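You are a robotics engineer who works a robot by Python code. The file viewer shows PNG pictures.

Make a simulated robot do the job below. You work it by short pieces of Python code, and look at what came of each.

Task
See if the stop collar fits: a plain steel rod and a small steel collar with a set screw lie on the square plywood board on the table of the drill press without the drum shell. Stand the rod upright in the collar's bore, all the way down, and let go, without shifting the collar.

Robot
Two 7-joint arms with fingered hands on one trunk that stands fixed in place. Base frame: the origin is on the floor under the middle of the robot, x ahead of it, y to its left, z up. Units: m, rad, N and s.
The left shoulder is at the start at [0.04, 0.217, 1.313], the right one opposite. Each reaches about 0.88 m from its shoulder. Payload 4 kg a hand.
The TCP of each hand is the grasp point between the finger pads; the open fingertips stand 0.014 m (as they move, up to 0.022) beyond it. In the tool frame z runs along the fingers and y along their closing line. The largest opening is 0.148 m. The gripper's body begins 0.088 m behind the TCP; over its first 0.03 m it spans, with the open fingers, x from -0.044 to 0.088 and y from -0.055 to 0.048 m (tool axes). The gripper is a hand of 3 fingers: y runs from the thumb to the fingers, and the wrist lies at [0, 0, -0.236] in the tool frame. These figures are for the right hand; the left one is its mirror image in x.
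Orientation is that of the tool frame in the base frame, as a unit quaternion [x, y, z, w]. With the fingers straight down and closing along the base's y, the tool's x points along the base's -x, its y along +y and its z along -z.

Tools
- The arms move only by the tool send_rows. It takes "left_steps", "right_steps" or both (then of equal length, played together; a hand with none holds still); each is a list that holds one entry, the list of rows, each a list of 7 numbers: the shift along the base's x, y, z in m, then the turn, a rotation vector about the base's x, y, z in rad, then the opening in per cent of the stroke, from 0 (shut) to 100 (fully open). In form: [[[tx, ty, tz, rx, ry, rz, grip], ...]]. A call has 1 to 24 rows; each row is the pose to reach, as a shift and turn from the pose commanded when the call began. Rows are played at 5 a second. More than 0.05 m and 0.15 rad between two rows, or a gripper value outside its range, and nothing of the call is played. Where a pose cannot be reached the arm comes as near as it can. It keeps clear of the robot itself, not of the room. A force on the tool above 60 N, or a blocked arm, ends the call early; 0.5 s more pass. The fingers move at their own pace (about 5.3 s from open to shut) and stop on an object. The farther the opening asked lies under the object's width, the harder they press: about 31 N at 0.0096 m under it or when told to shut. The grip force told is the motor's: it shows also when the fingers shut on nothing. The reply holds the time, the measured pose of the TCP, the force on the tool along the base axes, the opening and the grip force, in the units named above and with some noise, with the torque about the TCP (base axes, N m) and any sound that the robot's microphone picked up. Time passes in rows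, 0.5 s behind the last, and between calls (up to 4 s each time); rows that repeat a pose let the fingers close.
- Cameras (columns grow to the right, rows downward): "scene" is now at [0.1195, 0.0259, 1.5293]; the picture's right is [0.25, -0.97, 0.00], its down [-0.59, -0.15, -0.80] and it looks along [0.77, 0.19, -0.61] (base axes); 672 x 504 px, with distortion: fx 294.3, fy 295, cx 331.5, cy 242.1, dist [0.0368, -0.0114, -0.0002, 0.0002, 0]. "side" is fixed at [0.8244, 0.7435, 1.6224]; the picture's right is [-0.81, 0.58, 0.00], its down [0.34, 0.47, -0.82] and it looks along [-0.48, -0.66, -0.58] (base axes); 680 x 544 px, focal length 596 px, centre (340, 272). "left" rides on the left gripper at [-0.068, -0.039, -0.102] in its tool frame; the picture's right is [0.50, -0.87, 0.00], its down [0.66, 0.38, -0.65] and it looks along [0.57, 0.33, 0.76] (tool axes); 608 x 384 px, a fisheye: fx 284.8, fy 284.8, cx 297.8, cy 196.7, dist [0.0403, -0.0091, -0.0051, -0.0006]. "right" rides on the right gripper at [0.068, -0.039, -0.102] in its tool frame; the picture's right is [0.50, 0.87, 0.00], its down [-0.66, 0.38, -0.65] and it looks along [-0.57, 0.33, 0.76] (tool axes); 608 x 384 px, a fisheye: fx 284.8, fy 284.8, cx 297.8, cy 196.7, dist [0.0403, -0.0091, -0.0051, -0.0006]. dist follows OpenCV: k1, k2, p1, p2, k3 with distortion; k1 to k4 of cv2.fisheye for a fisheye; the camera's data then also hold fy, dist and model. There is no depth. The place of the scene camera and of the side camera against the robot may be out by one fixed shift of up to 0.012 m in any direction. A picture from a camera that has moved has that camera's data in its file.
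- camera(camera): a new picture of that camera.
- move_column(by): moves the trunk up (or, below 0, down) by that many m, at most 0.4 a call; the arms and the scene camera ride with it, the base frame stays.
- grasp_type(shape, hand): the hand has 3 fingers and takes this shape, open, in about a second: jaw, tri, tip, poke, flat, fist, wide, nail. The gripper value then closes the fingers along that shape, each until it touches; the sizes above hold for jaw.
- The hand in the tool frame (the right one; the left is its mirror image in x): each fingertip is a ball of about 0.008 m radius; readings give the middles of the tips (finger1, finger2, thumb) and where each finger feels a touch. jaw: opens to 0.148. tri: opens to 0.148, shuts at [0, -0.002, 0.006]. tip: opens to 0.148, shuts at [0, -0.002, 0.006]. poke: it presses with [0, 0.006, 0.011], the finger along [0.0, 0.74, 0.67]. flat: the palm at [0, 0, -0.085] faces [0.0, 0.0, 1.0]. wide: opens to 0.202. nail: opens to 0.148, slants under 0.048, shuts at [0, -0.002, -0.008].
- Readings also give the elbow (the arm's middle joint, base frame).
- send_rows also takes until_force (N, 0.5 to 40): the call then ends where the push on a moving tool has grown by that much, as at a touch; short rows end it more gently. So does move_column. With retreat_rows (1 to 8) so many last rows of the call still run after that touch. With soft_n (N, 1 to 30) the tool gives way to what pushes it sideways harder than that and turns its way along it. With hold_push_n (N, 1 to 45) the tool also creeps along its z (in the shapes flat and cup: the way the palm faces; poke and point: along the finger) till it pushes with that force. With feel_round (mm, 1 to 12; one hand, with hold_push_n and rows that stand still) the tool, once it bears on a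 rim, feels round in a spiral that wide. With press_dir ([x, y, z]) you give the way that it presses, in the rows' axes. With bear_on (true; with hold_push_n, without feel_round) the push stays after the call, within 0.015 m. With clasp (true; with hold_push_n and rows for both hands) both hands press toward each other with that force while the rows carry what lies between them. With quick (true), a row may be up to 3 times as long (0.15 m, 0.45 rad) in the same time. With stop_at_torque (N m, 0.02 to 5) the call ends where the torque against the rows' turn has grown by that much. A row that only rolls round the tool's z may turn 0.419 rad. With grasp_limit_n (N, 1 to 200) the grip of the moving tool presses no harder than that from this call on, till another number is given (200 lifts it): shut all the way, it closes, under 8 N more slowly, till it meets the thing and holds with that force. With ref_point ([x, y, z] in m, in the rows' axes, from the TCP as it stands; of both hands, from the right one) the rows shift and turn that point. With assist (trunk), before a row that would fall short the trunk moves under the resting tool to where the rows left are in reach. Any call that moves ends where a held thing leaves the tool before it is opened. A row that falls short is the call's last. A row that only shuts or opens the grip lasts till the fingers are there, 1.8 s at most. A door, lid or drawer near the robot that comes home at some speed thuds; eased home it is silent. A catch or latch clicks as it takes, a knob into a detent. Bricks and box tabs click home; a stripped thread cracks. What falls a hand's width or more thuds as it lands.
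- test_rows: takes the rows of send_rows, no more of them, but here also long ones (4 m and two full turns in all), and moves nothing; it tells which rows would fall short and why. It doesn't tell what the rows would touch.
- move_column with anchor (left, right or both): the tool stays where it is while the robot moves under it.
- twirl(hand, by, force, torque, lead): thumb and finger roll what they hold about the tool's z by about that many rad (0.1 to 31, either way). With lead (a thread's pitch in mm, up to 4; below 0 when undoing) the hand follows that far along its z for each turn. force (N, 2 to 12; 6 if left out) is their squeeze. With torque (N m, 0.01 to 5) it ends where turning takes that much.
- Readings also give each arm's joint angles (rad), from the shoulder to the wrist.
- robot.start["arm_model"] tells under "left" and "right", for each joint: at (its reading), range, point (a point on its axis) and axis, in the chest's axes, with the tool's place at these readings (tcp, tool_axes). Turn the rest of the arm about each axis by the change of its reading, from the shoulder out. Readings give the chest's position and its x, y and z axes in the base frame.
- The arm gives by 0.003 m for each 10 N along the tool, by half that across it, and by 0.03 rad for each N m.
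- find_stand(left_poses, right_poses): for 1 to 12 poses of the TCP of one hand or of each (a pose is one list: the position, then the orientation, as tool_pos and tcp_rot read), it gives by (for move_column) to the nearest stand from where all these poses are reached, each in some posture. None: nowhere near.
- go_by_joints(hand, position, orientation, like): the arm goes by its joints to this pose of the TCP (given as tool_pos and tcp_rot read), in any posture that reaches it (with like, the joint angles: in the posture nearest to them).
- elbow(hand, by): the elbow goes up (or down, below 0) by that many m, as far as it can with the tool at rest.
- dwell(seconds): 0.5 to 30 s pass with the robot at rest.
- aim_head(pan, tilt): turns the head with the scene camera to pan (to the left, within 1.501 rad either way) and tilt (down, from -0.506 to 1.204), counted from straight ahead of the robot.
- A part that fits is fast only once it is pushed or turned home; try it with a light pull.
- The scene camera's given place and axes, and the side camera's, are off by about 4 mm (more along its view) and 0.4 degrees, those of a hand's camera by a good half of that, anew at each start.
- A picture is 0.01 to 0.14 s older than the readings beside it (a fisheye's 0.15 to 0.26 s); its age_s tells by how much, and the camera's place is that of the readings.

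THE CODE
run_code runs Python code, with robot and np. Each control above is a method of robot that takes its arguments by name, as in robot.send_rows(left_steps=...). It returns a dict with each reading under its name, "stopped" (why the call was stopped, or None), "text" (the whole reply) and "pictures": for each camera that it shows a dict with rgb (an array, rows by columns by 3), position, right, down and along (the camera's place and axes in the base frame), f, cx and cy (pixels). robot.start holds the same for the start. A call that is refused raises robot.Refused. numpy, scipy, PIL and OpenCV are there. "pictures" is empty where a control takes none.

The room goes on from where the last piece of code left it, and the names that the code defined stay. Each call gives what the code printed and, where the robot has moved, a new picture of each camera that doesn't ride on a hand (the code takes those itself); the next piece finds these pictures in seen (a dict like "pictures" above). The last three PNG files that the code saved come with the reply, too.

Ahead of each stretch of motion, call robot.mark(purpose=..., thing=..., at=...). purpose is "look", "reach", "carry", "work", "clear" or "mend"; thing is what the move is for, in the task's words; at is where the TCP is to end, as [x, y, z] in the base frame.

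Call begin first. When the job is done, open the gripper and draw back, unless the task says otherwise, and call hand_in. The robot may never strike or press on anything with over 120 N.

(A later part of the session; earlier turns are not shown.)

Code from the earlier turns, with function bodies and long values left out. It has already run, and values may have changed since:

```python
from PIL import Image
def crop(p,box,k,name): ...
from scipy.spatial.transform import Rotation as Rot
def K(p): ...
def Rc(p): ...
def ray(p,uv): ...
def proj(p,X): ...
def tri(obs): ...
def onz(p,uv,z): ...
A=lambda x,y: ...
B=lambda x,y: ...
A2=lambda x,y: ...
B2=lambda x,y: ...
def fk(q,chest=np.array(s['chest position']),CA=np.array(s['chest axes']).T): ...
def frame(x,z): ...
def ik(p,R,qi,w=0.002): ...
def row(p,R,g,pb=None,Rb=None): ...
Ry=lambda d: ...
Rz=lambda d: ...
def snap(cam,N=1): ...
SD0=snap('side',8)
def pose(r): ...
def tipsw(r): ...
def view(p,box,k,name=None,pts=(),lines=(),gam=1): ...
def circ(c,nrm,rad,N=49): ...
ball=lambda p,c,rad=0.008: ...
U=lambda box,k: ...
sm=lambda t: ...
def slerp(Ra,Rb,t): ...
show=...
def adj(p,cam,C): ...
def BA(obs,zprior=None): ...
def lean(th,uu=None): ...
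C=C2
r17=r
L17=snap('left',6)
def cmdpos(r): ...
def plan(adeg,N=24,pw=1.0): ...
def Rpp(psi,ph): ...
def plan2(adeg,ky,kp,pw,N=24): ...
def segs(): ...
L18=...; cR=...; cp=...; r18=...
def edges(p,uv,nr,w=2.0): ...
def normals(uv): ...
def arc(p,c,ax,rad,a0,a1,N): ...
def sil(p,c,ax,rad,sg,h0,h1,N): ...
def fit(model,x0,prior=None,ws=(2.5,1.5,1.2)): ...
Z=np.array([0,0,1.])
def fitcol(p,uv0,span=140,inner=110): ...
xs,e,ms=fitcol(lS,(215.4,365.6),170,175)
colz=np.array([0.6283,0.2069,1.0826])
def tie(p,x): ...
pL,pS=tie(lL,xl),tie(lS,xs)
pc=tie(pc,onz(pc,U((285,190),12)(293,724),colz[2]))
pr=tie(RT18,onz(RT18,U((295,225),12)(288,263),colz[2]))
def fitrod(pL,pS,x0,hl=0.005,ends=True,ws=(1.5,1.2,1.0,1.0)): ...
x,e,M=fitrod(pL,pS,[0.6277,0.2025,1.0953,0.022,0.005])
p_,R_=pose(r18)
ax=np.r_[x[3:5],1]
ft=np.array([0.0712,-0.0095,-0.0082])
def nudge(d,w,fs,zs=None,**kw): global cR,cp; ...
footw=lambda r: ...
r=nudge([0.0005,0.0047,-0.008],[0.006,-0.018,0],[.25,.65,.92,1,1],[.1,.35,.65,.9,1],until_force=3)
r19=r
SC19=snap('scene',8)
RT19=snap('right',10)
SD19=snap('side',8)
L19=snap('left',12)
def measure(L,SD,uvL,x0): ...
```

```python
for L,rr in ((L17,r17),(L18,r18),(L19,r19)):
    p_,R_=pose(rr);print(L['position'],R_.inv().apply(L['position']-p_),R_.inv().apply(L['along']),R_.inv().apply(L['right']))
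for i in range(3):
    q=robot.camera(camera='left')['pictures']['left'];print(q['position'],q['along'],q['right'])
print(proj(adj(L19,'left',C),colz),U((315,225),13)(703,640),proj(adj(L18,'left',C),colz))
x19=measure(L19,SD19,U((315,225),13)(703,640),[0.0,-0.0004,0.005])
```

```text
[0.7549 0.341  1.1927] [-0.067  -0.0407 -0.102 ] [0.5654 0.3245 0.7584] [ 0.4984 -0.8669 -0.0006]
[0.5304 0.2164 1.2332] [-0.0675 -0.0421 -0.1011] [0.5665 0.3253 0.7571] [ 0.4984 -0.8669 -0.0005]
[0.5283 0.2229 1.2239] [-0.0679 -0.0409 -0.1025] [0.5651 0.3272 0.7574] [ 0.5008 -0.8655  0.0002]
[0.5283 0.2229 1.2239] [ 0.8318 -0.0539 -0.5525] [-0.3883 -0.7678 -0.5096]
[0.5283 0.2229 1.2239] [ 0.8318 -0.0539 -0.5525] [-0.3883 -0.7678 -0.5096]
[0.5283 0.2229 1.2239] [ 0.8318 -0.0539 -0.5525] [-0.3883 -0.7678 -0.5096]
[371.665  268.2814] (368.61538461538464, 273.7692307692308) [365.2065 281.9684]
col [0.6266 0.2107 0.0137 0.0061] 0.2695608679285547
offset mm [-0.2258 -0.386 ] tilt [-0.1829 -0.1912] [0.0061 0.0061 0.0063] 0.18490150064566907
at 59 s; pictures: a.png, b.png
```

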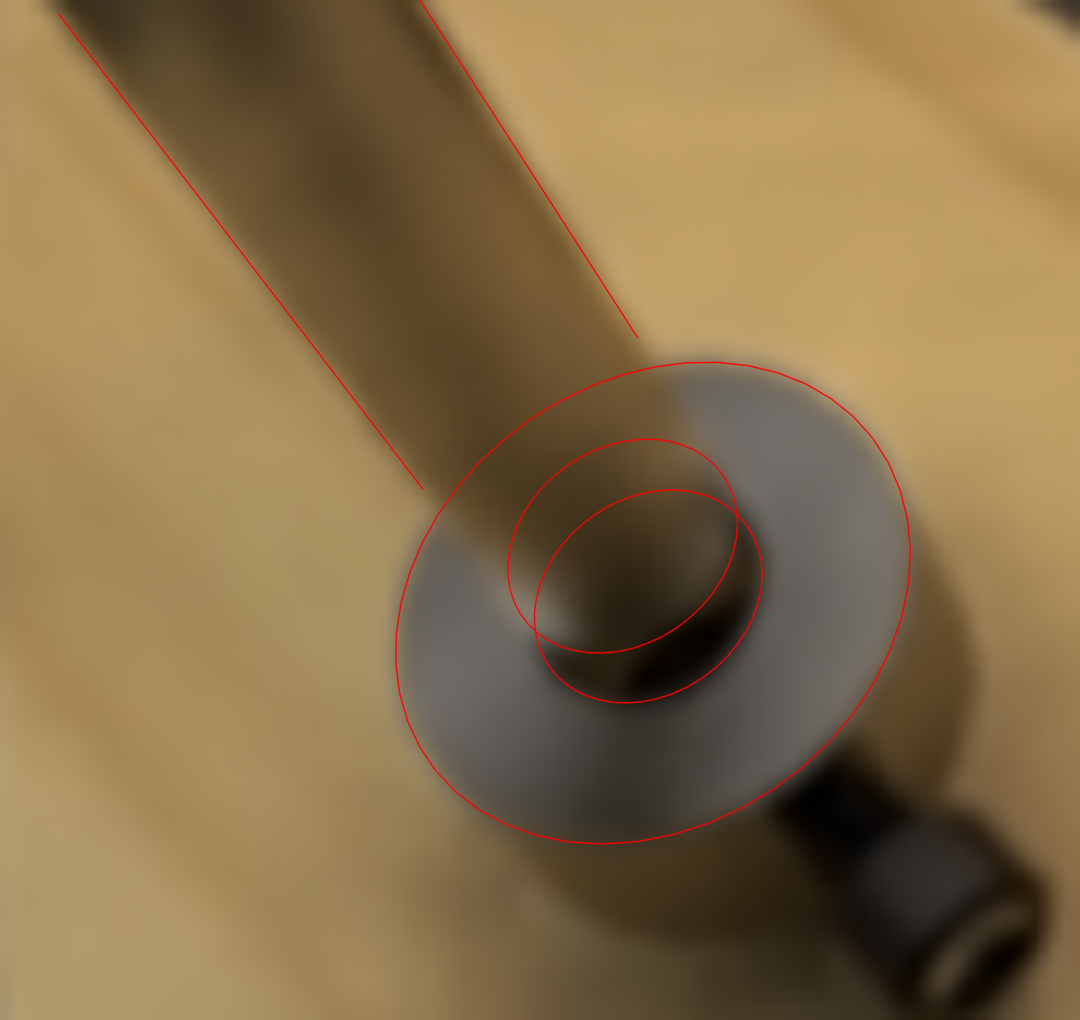

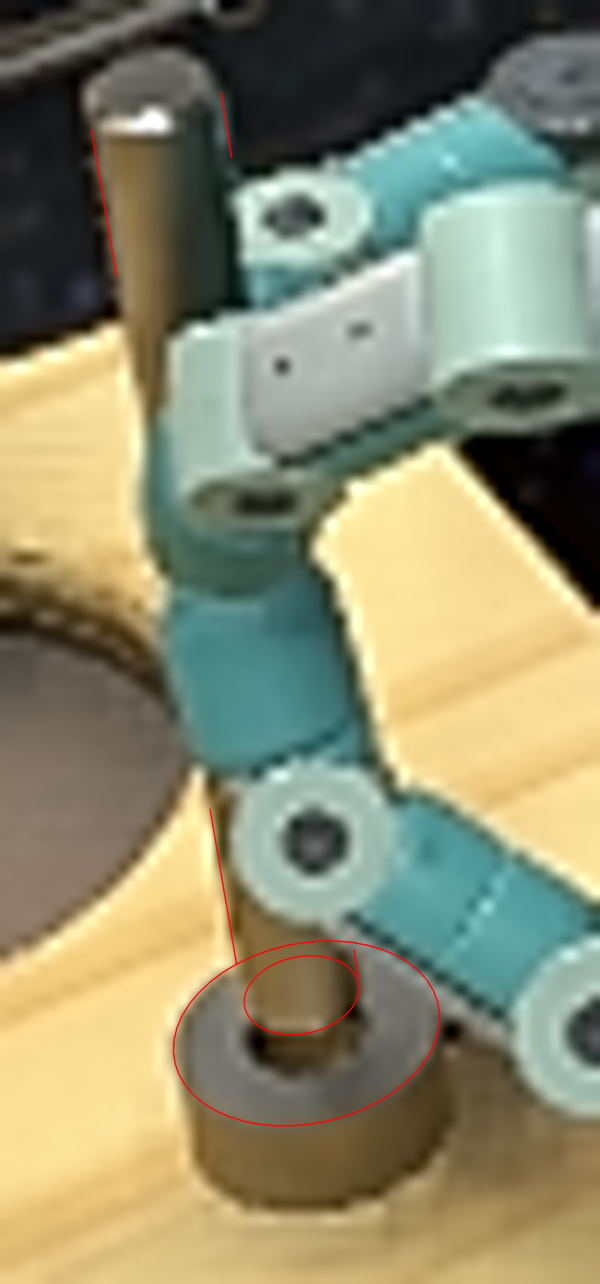

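```python
r=nudge([0.0002,0.0004,-0.0035],[0,0,0],[.3,.7,1],until_force=2.5);show(r);r20=r
print('foot moved',footw(r20)-footw(r19),(pose(r20)[1]*pose(r19)[1].inv()).as_rotvec())
SC20=snap('scene',8);SD20=snap('side',8);L20=snap('left',12)
x20=measure(L20,SD20,(366.9,271.2),[0.0,0.0,0.0015])
view(SD20,(195,335,240,387),20,'c.png')
```

```text
time_s: 59.8
left_tool_pos: [0.6366, 0.2116, 1.1544]
left_tcp_rot: [0.169, 0.682, -0.165, 0.692]
left_contact_force: [0.7, -0.8, -0.4]
left_moment: [0.0, -0.01, 0.0]
left_finger_gap: 0.0129
left_gripper_force: 9.9
left_shape: nail
left_fingertips: [[-0.0059, 0.0059, -0.0101], [0.0064, 0.0073, -0.011], [-0.0003, -0.017, -0.0089]]
left_touch: [[-0.0042, 0.0021, -0.0084], [0.0045, 0.002, -0.0081], [-0.0002, -0.0121, -0.0085]]
left_joint angles: [0.454, 0.716, -0.436, 1.904, -2.677, 0.429, -1.405]
left_elbow: [0.1888, 0.448, 1.071]
left joints allow a turn about the tool's z of: [1.745, -4.189]
chest position: [0.0057, 0.0009, 1.3138]
chest axes: [[1.0, 0.0, -0.0041], [0.0, 1.0, -0.0011], [0.0041, 0.0011, 1.0]]
foot moved [-0.0026 -0.0011 -0.0033] [-0.0014  0.0003 -0.0014]
col [0.6264 0.2102 0.0138 0.0062] 0.247972965153218
offset mm [-1.2539  0.1634] tilt [ 0.118  -0.1375] [0.0061 0.0061 0.0063] 0.17954343141639173
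at 60 s; pictures: scene, side, a.png, b.png, c.png
```

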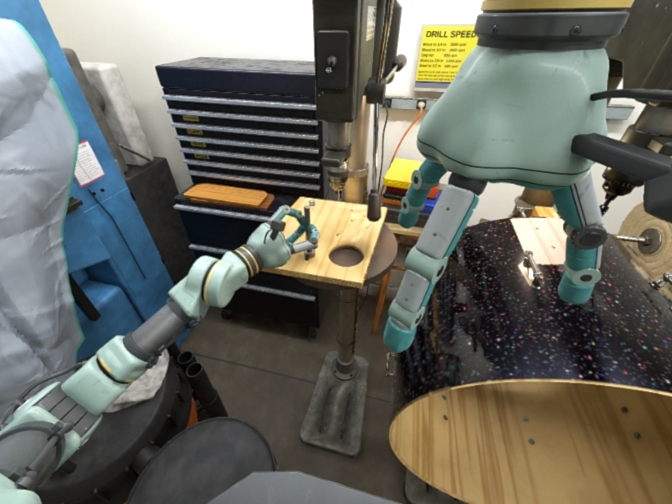

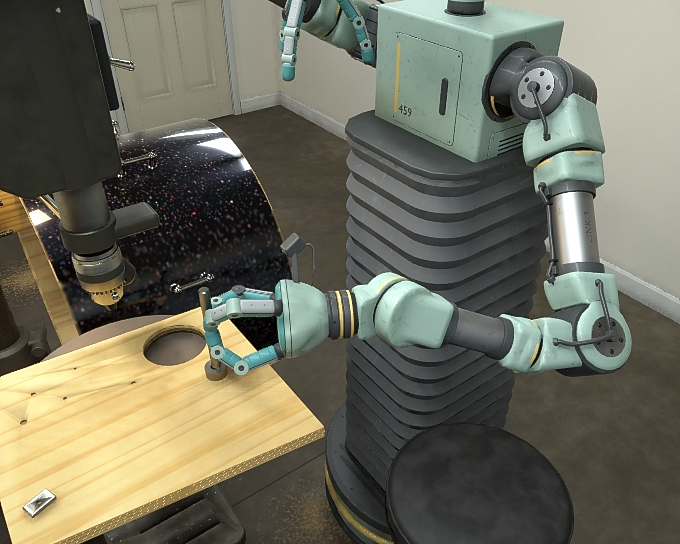

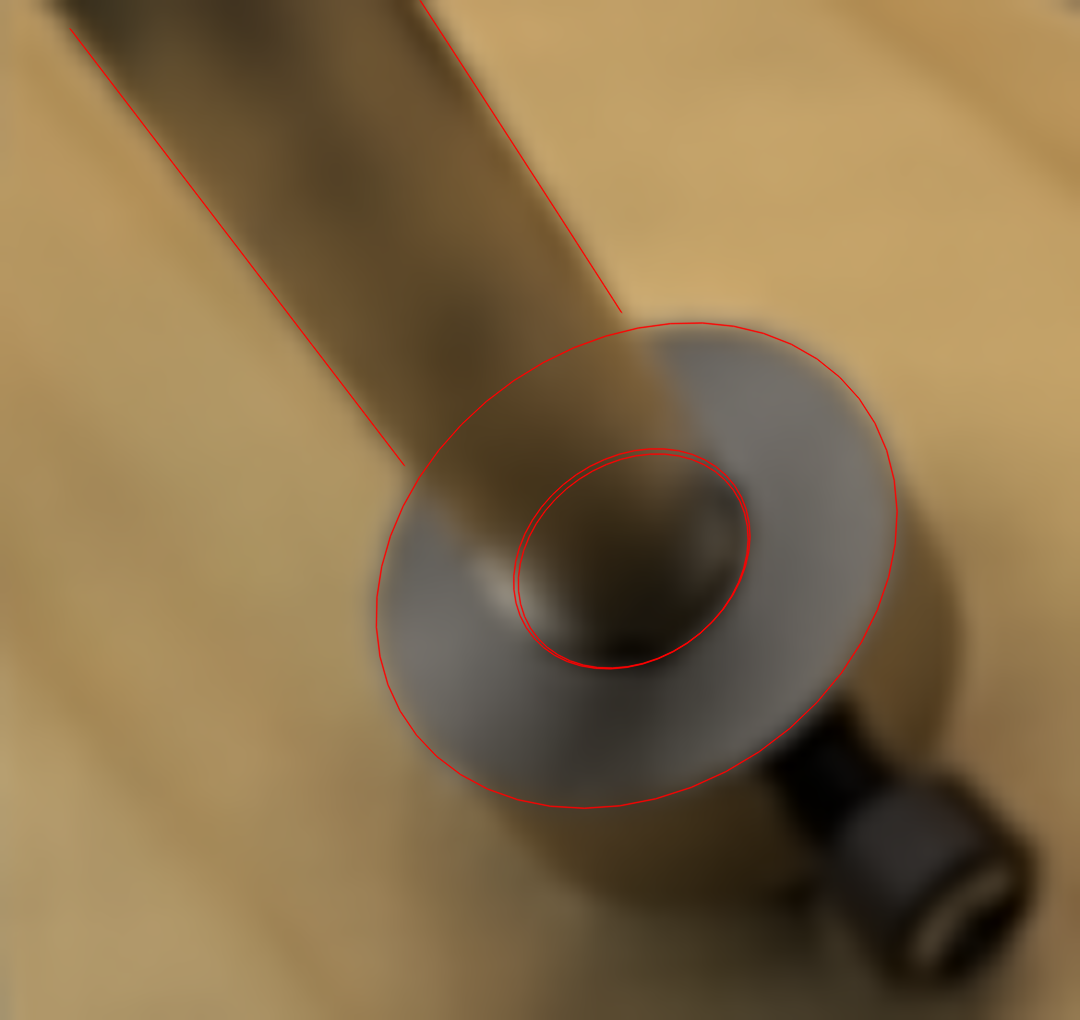

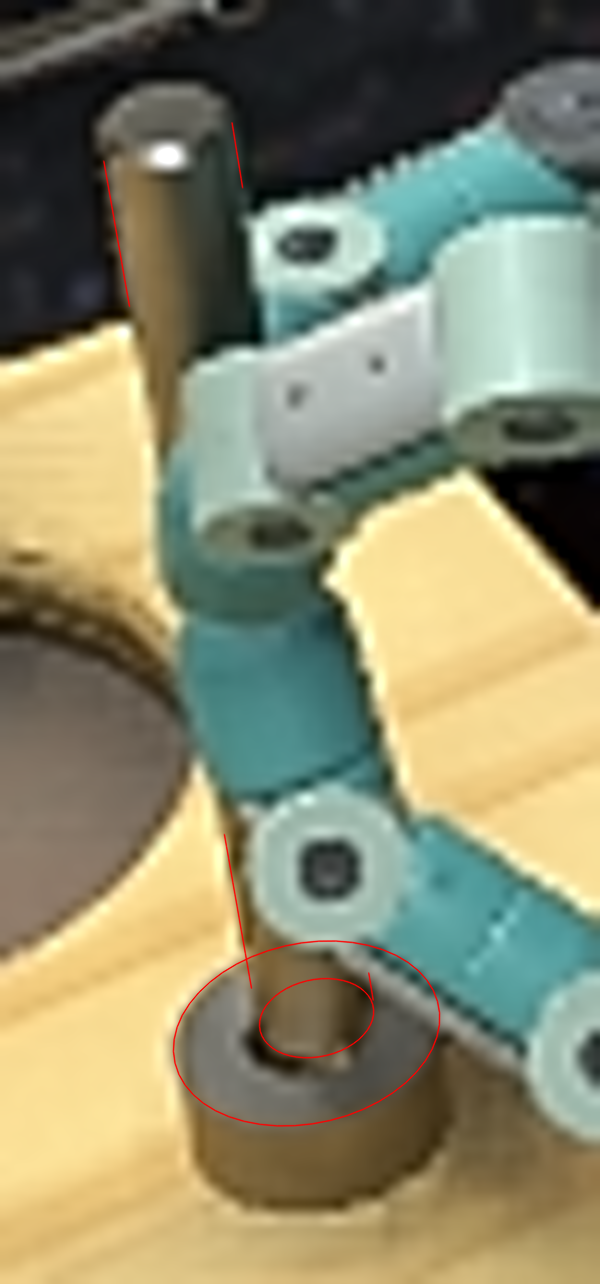

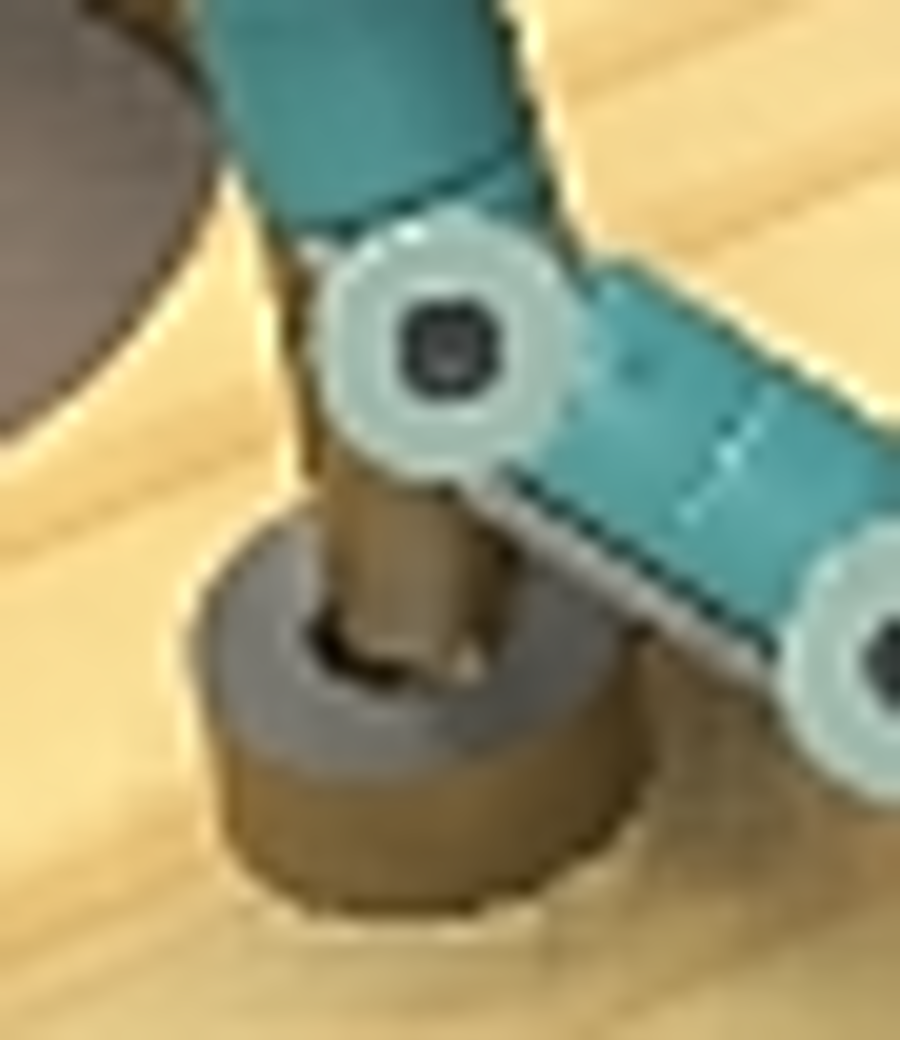

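```python
robot.mark(purpose='carry',thing='steel rod',at=[0.638,0.2115,1.140])
r=nudge([0.0013,-0.0001,-0.0045],[0,0,0],[.6,1,1,1,1,1],[0.03,.12,.3,.52,.76,1],until_force=2.0);show(r);r21=r
print('foot moved',footw(r21)-footw(r20),(pose(r21)[1]*pose(r20)[1].inv()).as_rotvec())
SC21=snap('scene',8);SD21=snap('side',8);L21=snap('left',12)
x21=measure(L21,SD21,(365.5,268.5),[0.0,0.0,-0.002])
view(SD21,(195,335,240,387),20,'c.png')
def colshift(SD):
    p=tie(adj(SD,'side',C),xs)
    m=lambda x:[(p,arc(p,np.r_[x,colz[2]-.0125],Z,.0141,-88,60,30)),(p,arc(p,np.r_[x,colz[2]],Z,.0141,-130,40,30))]
    return (fit(m,colz[:2],ws=(2,1.2))[0]-colz[:2])*1000
print(colshift(SD0),colshift(SD20),colshift(SD21))
```

```text
time_s: 61.4
left_tool_pos: [0.6394, 0.2117, 1.1517]
left_tcp_rot: [0.169, 0.682, -0.164, 0.692]
left_contact_force: [-0.5, -0.5, 0.8]
left_moment: [-0.01, 0.03, 0.02]
left_finger_gap: 0.0128
left_gripper_force: 10.3
left_shape: nail
left_fingertips: [[-0.0059, 0.0059, -0.0101], [0.0064, 0.0073, -0.011], [-0.0003, -0.017, -0.0089]]
left_touch: [[-0.0041, 0.0021, -0.008], [0.0038, 0.0018, -0.0081], [0.0005, -0.0117, -0.0086]]
left_joint angles: [0.44, 0.686, -0.4, 1.894, -2.615, 0.447, -1.504]
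left_elbow: [0.1875, 0.4398, 1.0634]
left joints allow a turn about the tool's z of: [1.92, -4.189]
chest position: [0.0053, 0.0011, 1.315]
chest axes: [[1.0, 0.0, -0.004], [0.0, 1.0, -0.0011], [0.004, 0.0011, 1.0]]
stopped in row 6 (left hand): the force on the tool changed by as much as was asked; the commanded pose now lies on the row's line, as far along as the tool got
foot moved [ 0.0028  0.0002 -0.0027] [ 0.0014 -0.0003  0.0014]
col [0.6285 0.2102 0.0137 0.0061] 0.23013049555190973
offset mm [-0.0124  0.8504] tilt [ 0.3571 -0.6223] [0.0061 0.0062 0.0063] 0.21975719837344354
[0.1346 0.3652] [0.1341 0.3307] [0.1201 0.354 ]
at 61 s; pictures: scene, side, a.png, b.png, c.png
```

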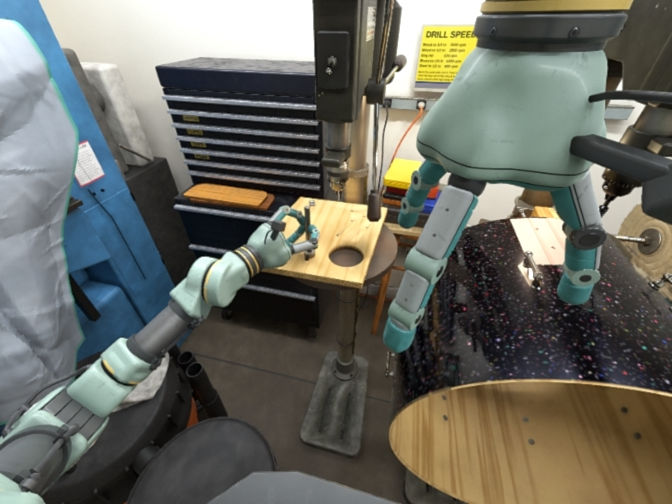

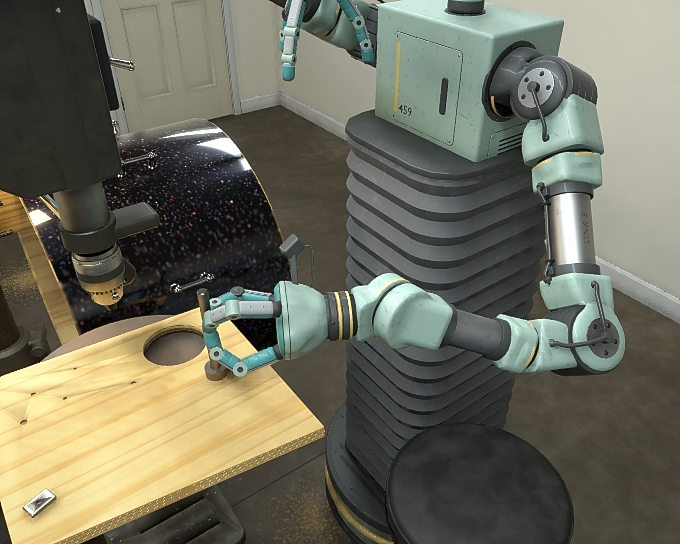

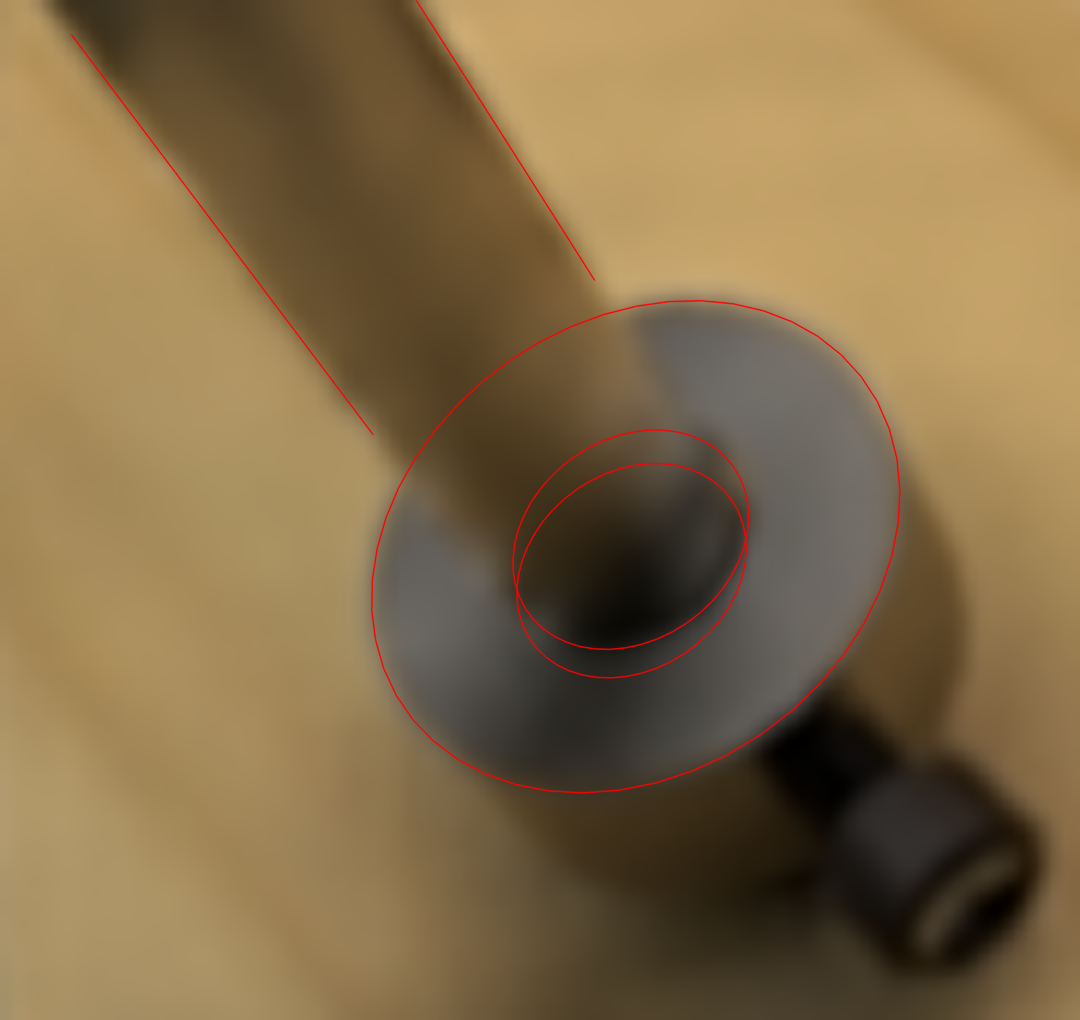

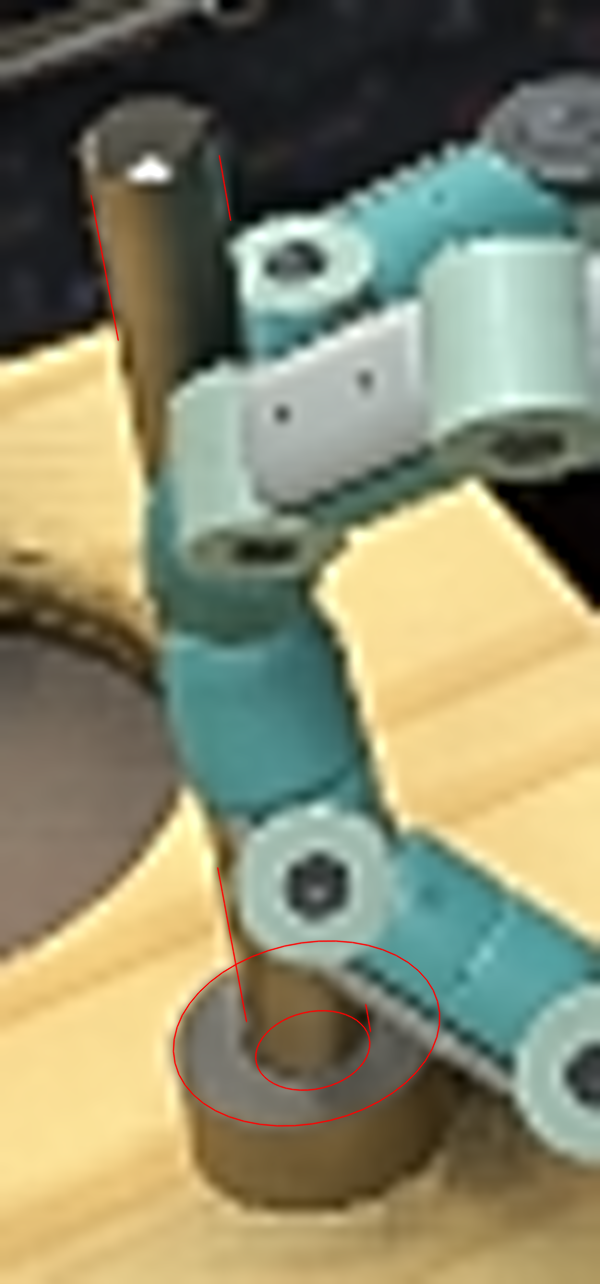

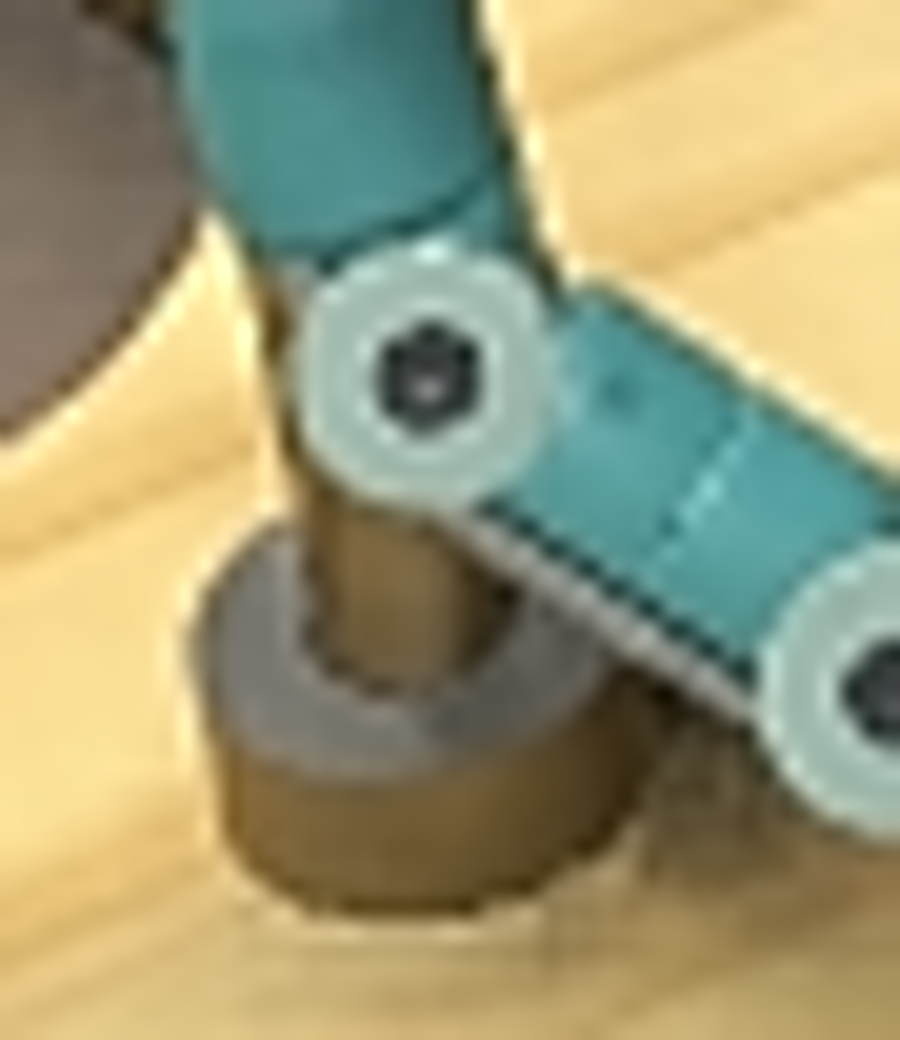

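```python
rows=[[0,dy/1000,dz/1000,0,0,0,0] for dy,dz in [(-0.5,0.15),(-0.95,0.2),(-0.95,0),(-0.9,-0.7),(-0.85,-1.7),(-0.85,-3.0),(-0.85,-4.5)]]
r=robot.send_rows(left_steps=[rows],until_force=2.5);show(r);r22=r
print('foot moved',footw(r22)-footw(r21),(pose(r22)[1]*pose(r21)[1].inv()).as_rotvec())
SC22=snap('scene',8);SD22=snap('side',8);L22=snap('left',12)
x22=measure(L22,SD22,(365.0,267.5),[0.0,0.0,-0.003])
view(SD22,(195,335,240,387),20,'c.png');print(colshift(SD22)-colshift(SD0))
```

```text
time_s: 63.5
left_tool_pos: [0.64, 0.2115, 1.1529]
left_tcp_rot: [0.169, 0.682, -0.164, 0.692]
left_contact_force: [-1.3, -0.1, 1.2]
left_moment: [-0.01, 0.03, 0.01]
left_finger_gap: 0.0128
left_gripper_force: 9.6
left_shape: nail
left_fingertips: [[-0.0059, 0.0059, -0.0101], [0.0064, 0.0073, -0.011], [-0.0003, -0.017, -0.0089]]
left_touch: [[-0.0042, 0.0025, -0.0076], [0.0047, 0.0024, -0.0079], [-0.0001, -0.0114, -0.0077]]
left_joint angles: [0.442, 0.682, -0.4, 1.892, -2.618, 0.449, -1.504]
left_elbow: [0.1873, 0.4395, 1.0646]
left joints allow a turn about the tool's z of: [1.745, -4.189]
chest position: [0.0053, 0.0011, 1.315]
chest axes: [[1.0, 0.0, -0.004], [0.0, 1.0, -0.0011], [0.004, 0.0011, 1.0]]
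stopped in row 7 (left hand): the force on the tool changed by as much as was asked; the commanded pose now lies on the row's line, as far along as the tool got
foot moved [ 0.0006 -0.0002  0.0012] [0. 0. 0.]
col [0.6275 0.2103 0.0137 0.0062] 0.29330297120136595
offset mm [0.1825 0.7961] tilt [ 0.983 -1.457] [0.0061 0.0061 0.0065] 0.2699049770362733
[-0.0138  0.0413]
at 63 s; pictures: scene, side, a.png, b.png, c.png
```

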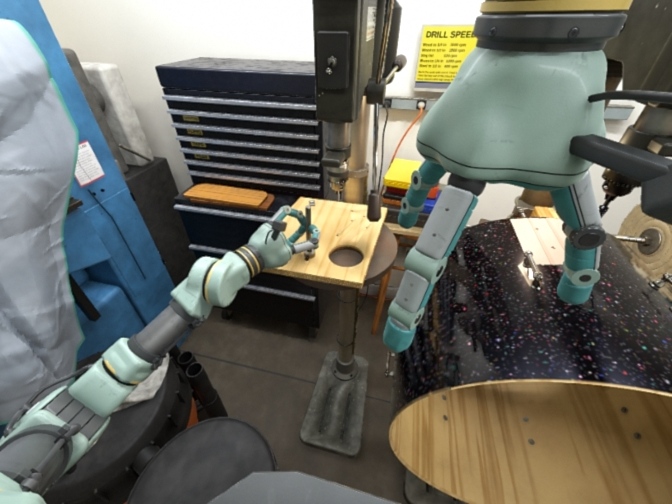

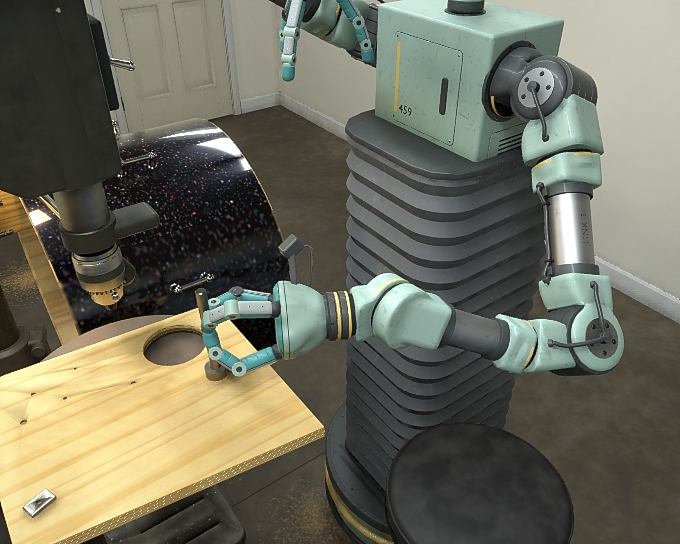

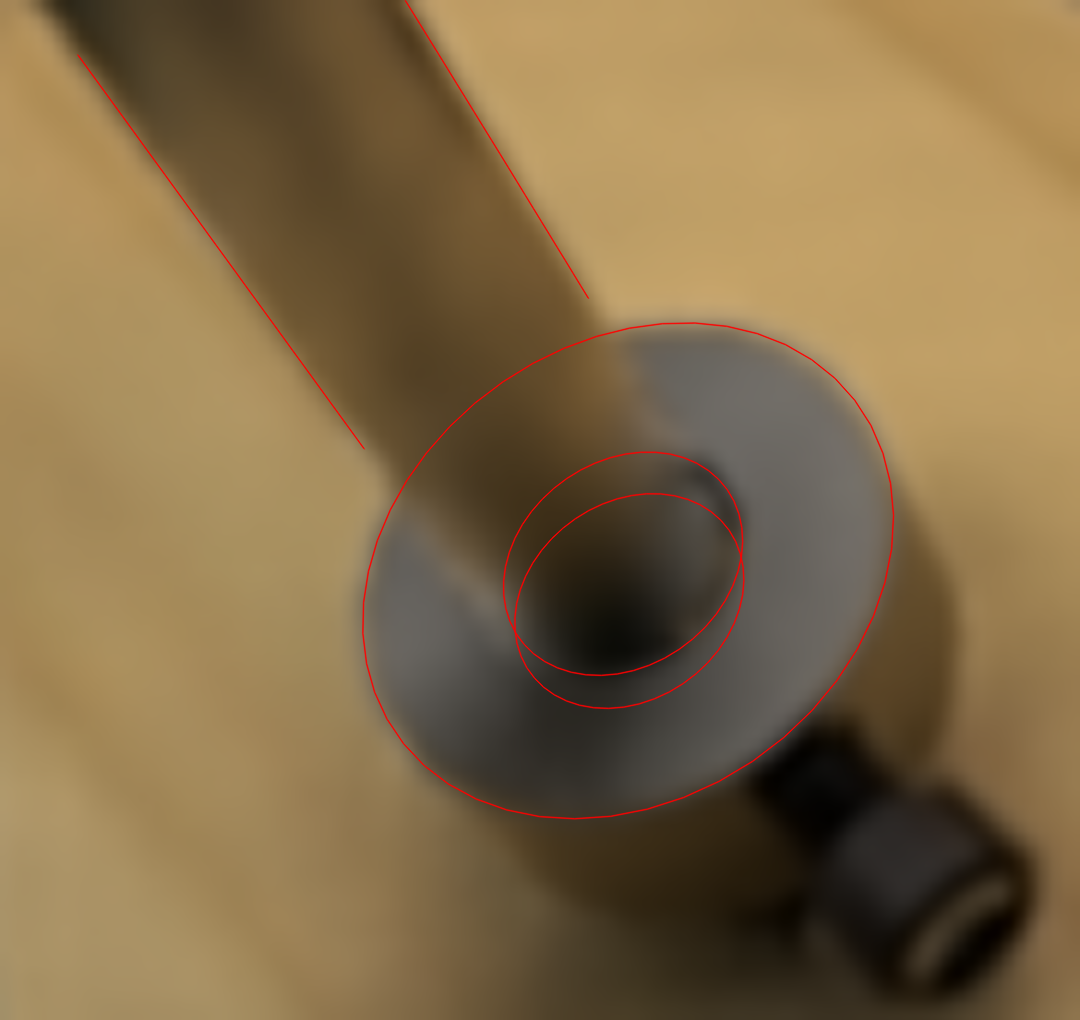

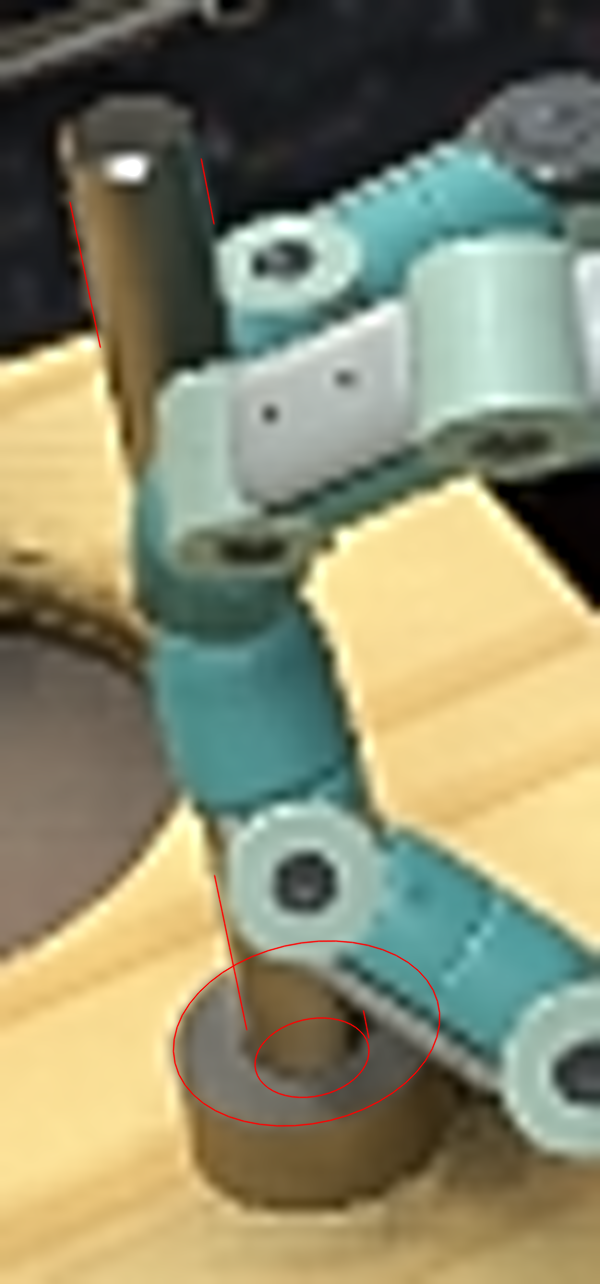

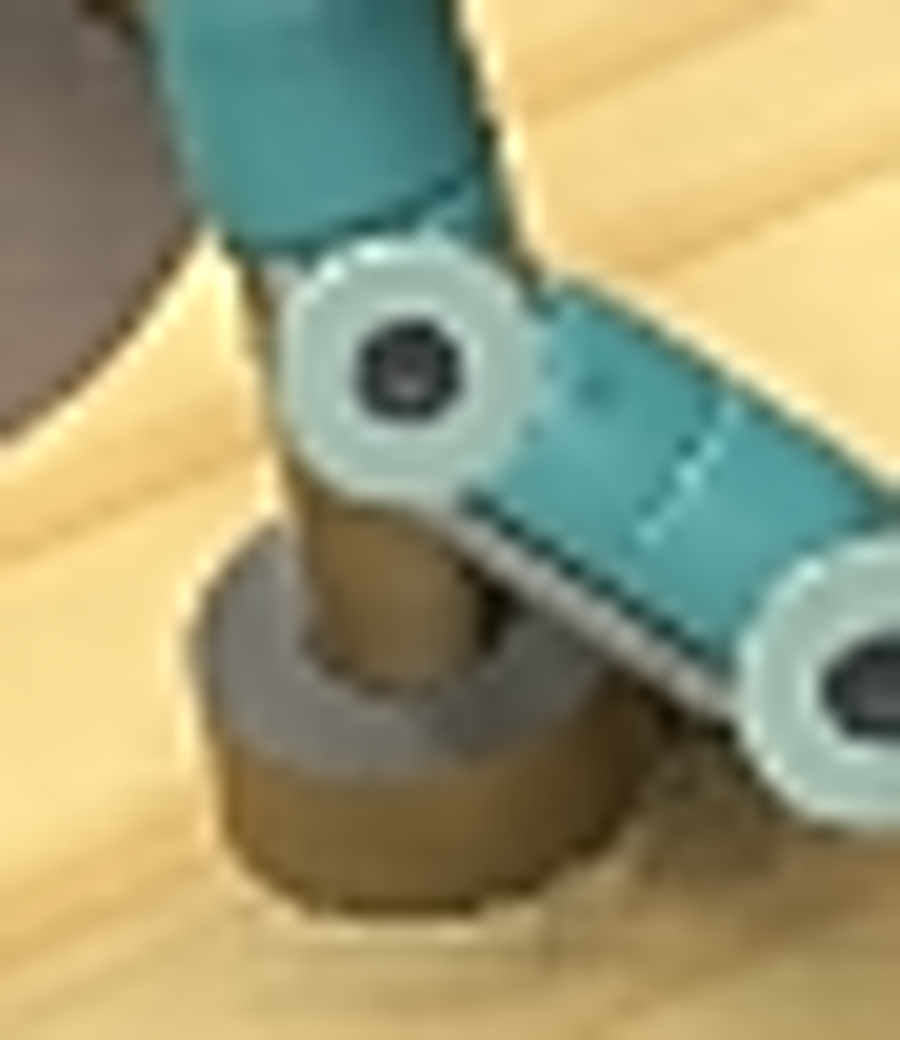

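```python
robot.mark(purpose='mend',thing='steel rod',at=[0.6392,0.2115,1.154])
rows=[[dx/1000,0,dz/1000,0,0,0,0] for dx,dz in [(-0.3,0.7),(-0.6,1.5)]]
r=robot.send_rows(left_steps=[rows]);show(r);r23=r
print('foot moved',footw(r23)-footw(r22),(pose(r23)[1]*pose(r22)[1].inv()).as_rotvec())
SC23=snap('scene',8);SD23=snap('side',8);L23=snap('left',12)
x23=measure(L23,SD23,(367,272),[0.0,0.0003,0.001])
view(SD23,(195,335,240,387),20,'c.png');print(colshift(SD23)-colshift(SD0))
```

```text
time_s: 64.1
left_tool_pos: [0.6401, 0.2125, 1.1524]
left_tcp_rot: [0.169, 0.683, -0.165, 0.692]
left_contact_force: [0.6, 0.1, -2.0]
left_moment: [-0.02, -0.01, -0.04]
left_finger_gap: 0.0128
left_gripper_force: 9.6
left_shape: nail
left_fingertips: [[-0.0059, 0.0059, -0.0101], [0.0064, 0.0073, -0.011], [-0.0003, -0.017, -0.0089]]
left_touch: [[-0.0035, 0.0018, -0.0082], [0.0044, 0.0014, -0.0083], [-0.0001, -0.0113, -0.008]]
left_joint angles: [0.44, 0.684, -0.398, 1.895, -2.618, 0.452, -1.504]
left_elbow: [0.1873, 0.4395, 1.0646]
left joints allow a turn about the tool's z of: [1.745, -4.014]
chest position: [0.0055, 0.0013, 1.315]
chest axes: [[1.0, 0.0, -0.0042], [0.0, 1.0, -0.0012], [0.0042, 0.0012, 1.0]]
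foot moved [-0.      0.0009 -0.0005] [-0.001   0.0017 -0.001 ]
col [0.627  0.2104 0.0138 0.0061] 0.24363615027453375
offset mm [0.2342 0.8902] tilt [ 0.3937 -0.9055] [0.0061 0.0061 0.0064] 0.24957043886310837
[-0.0277  0.0005]
at 64 s; pictures: scene, side, a.png, b.png, c.png
```

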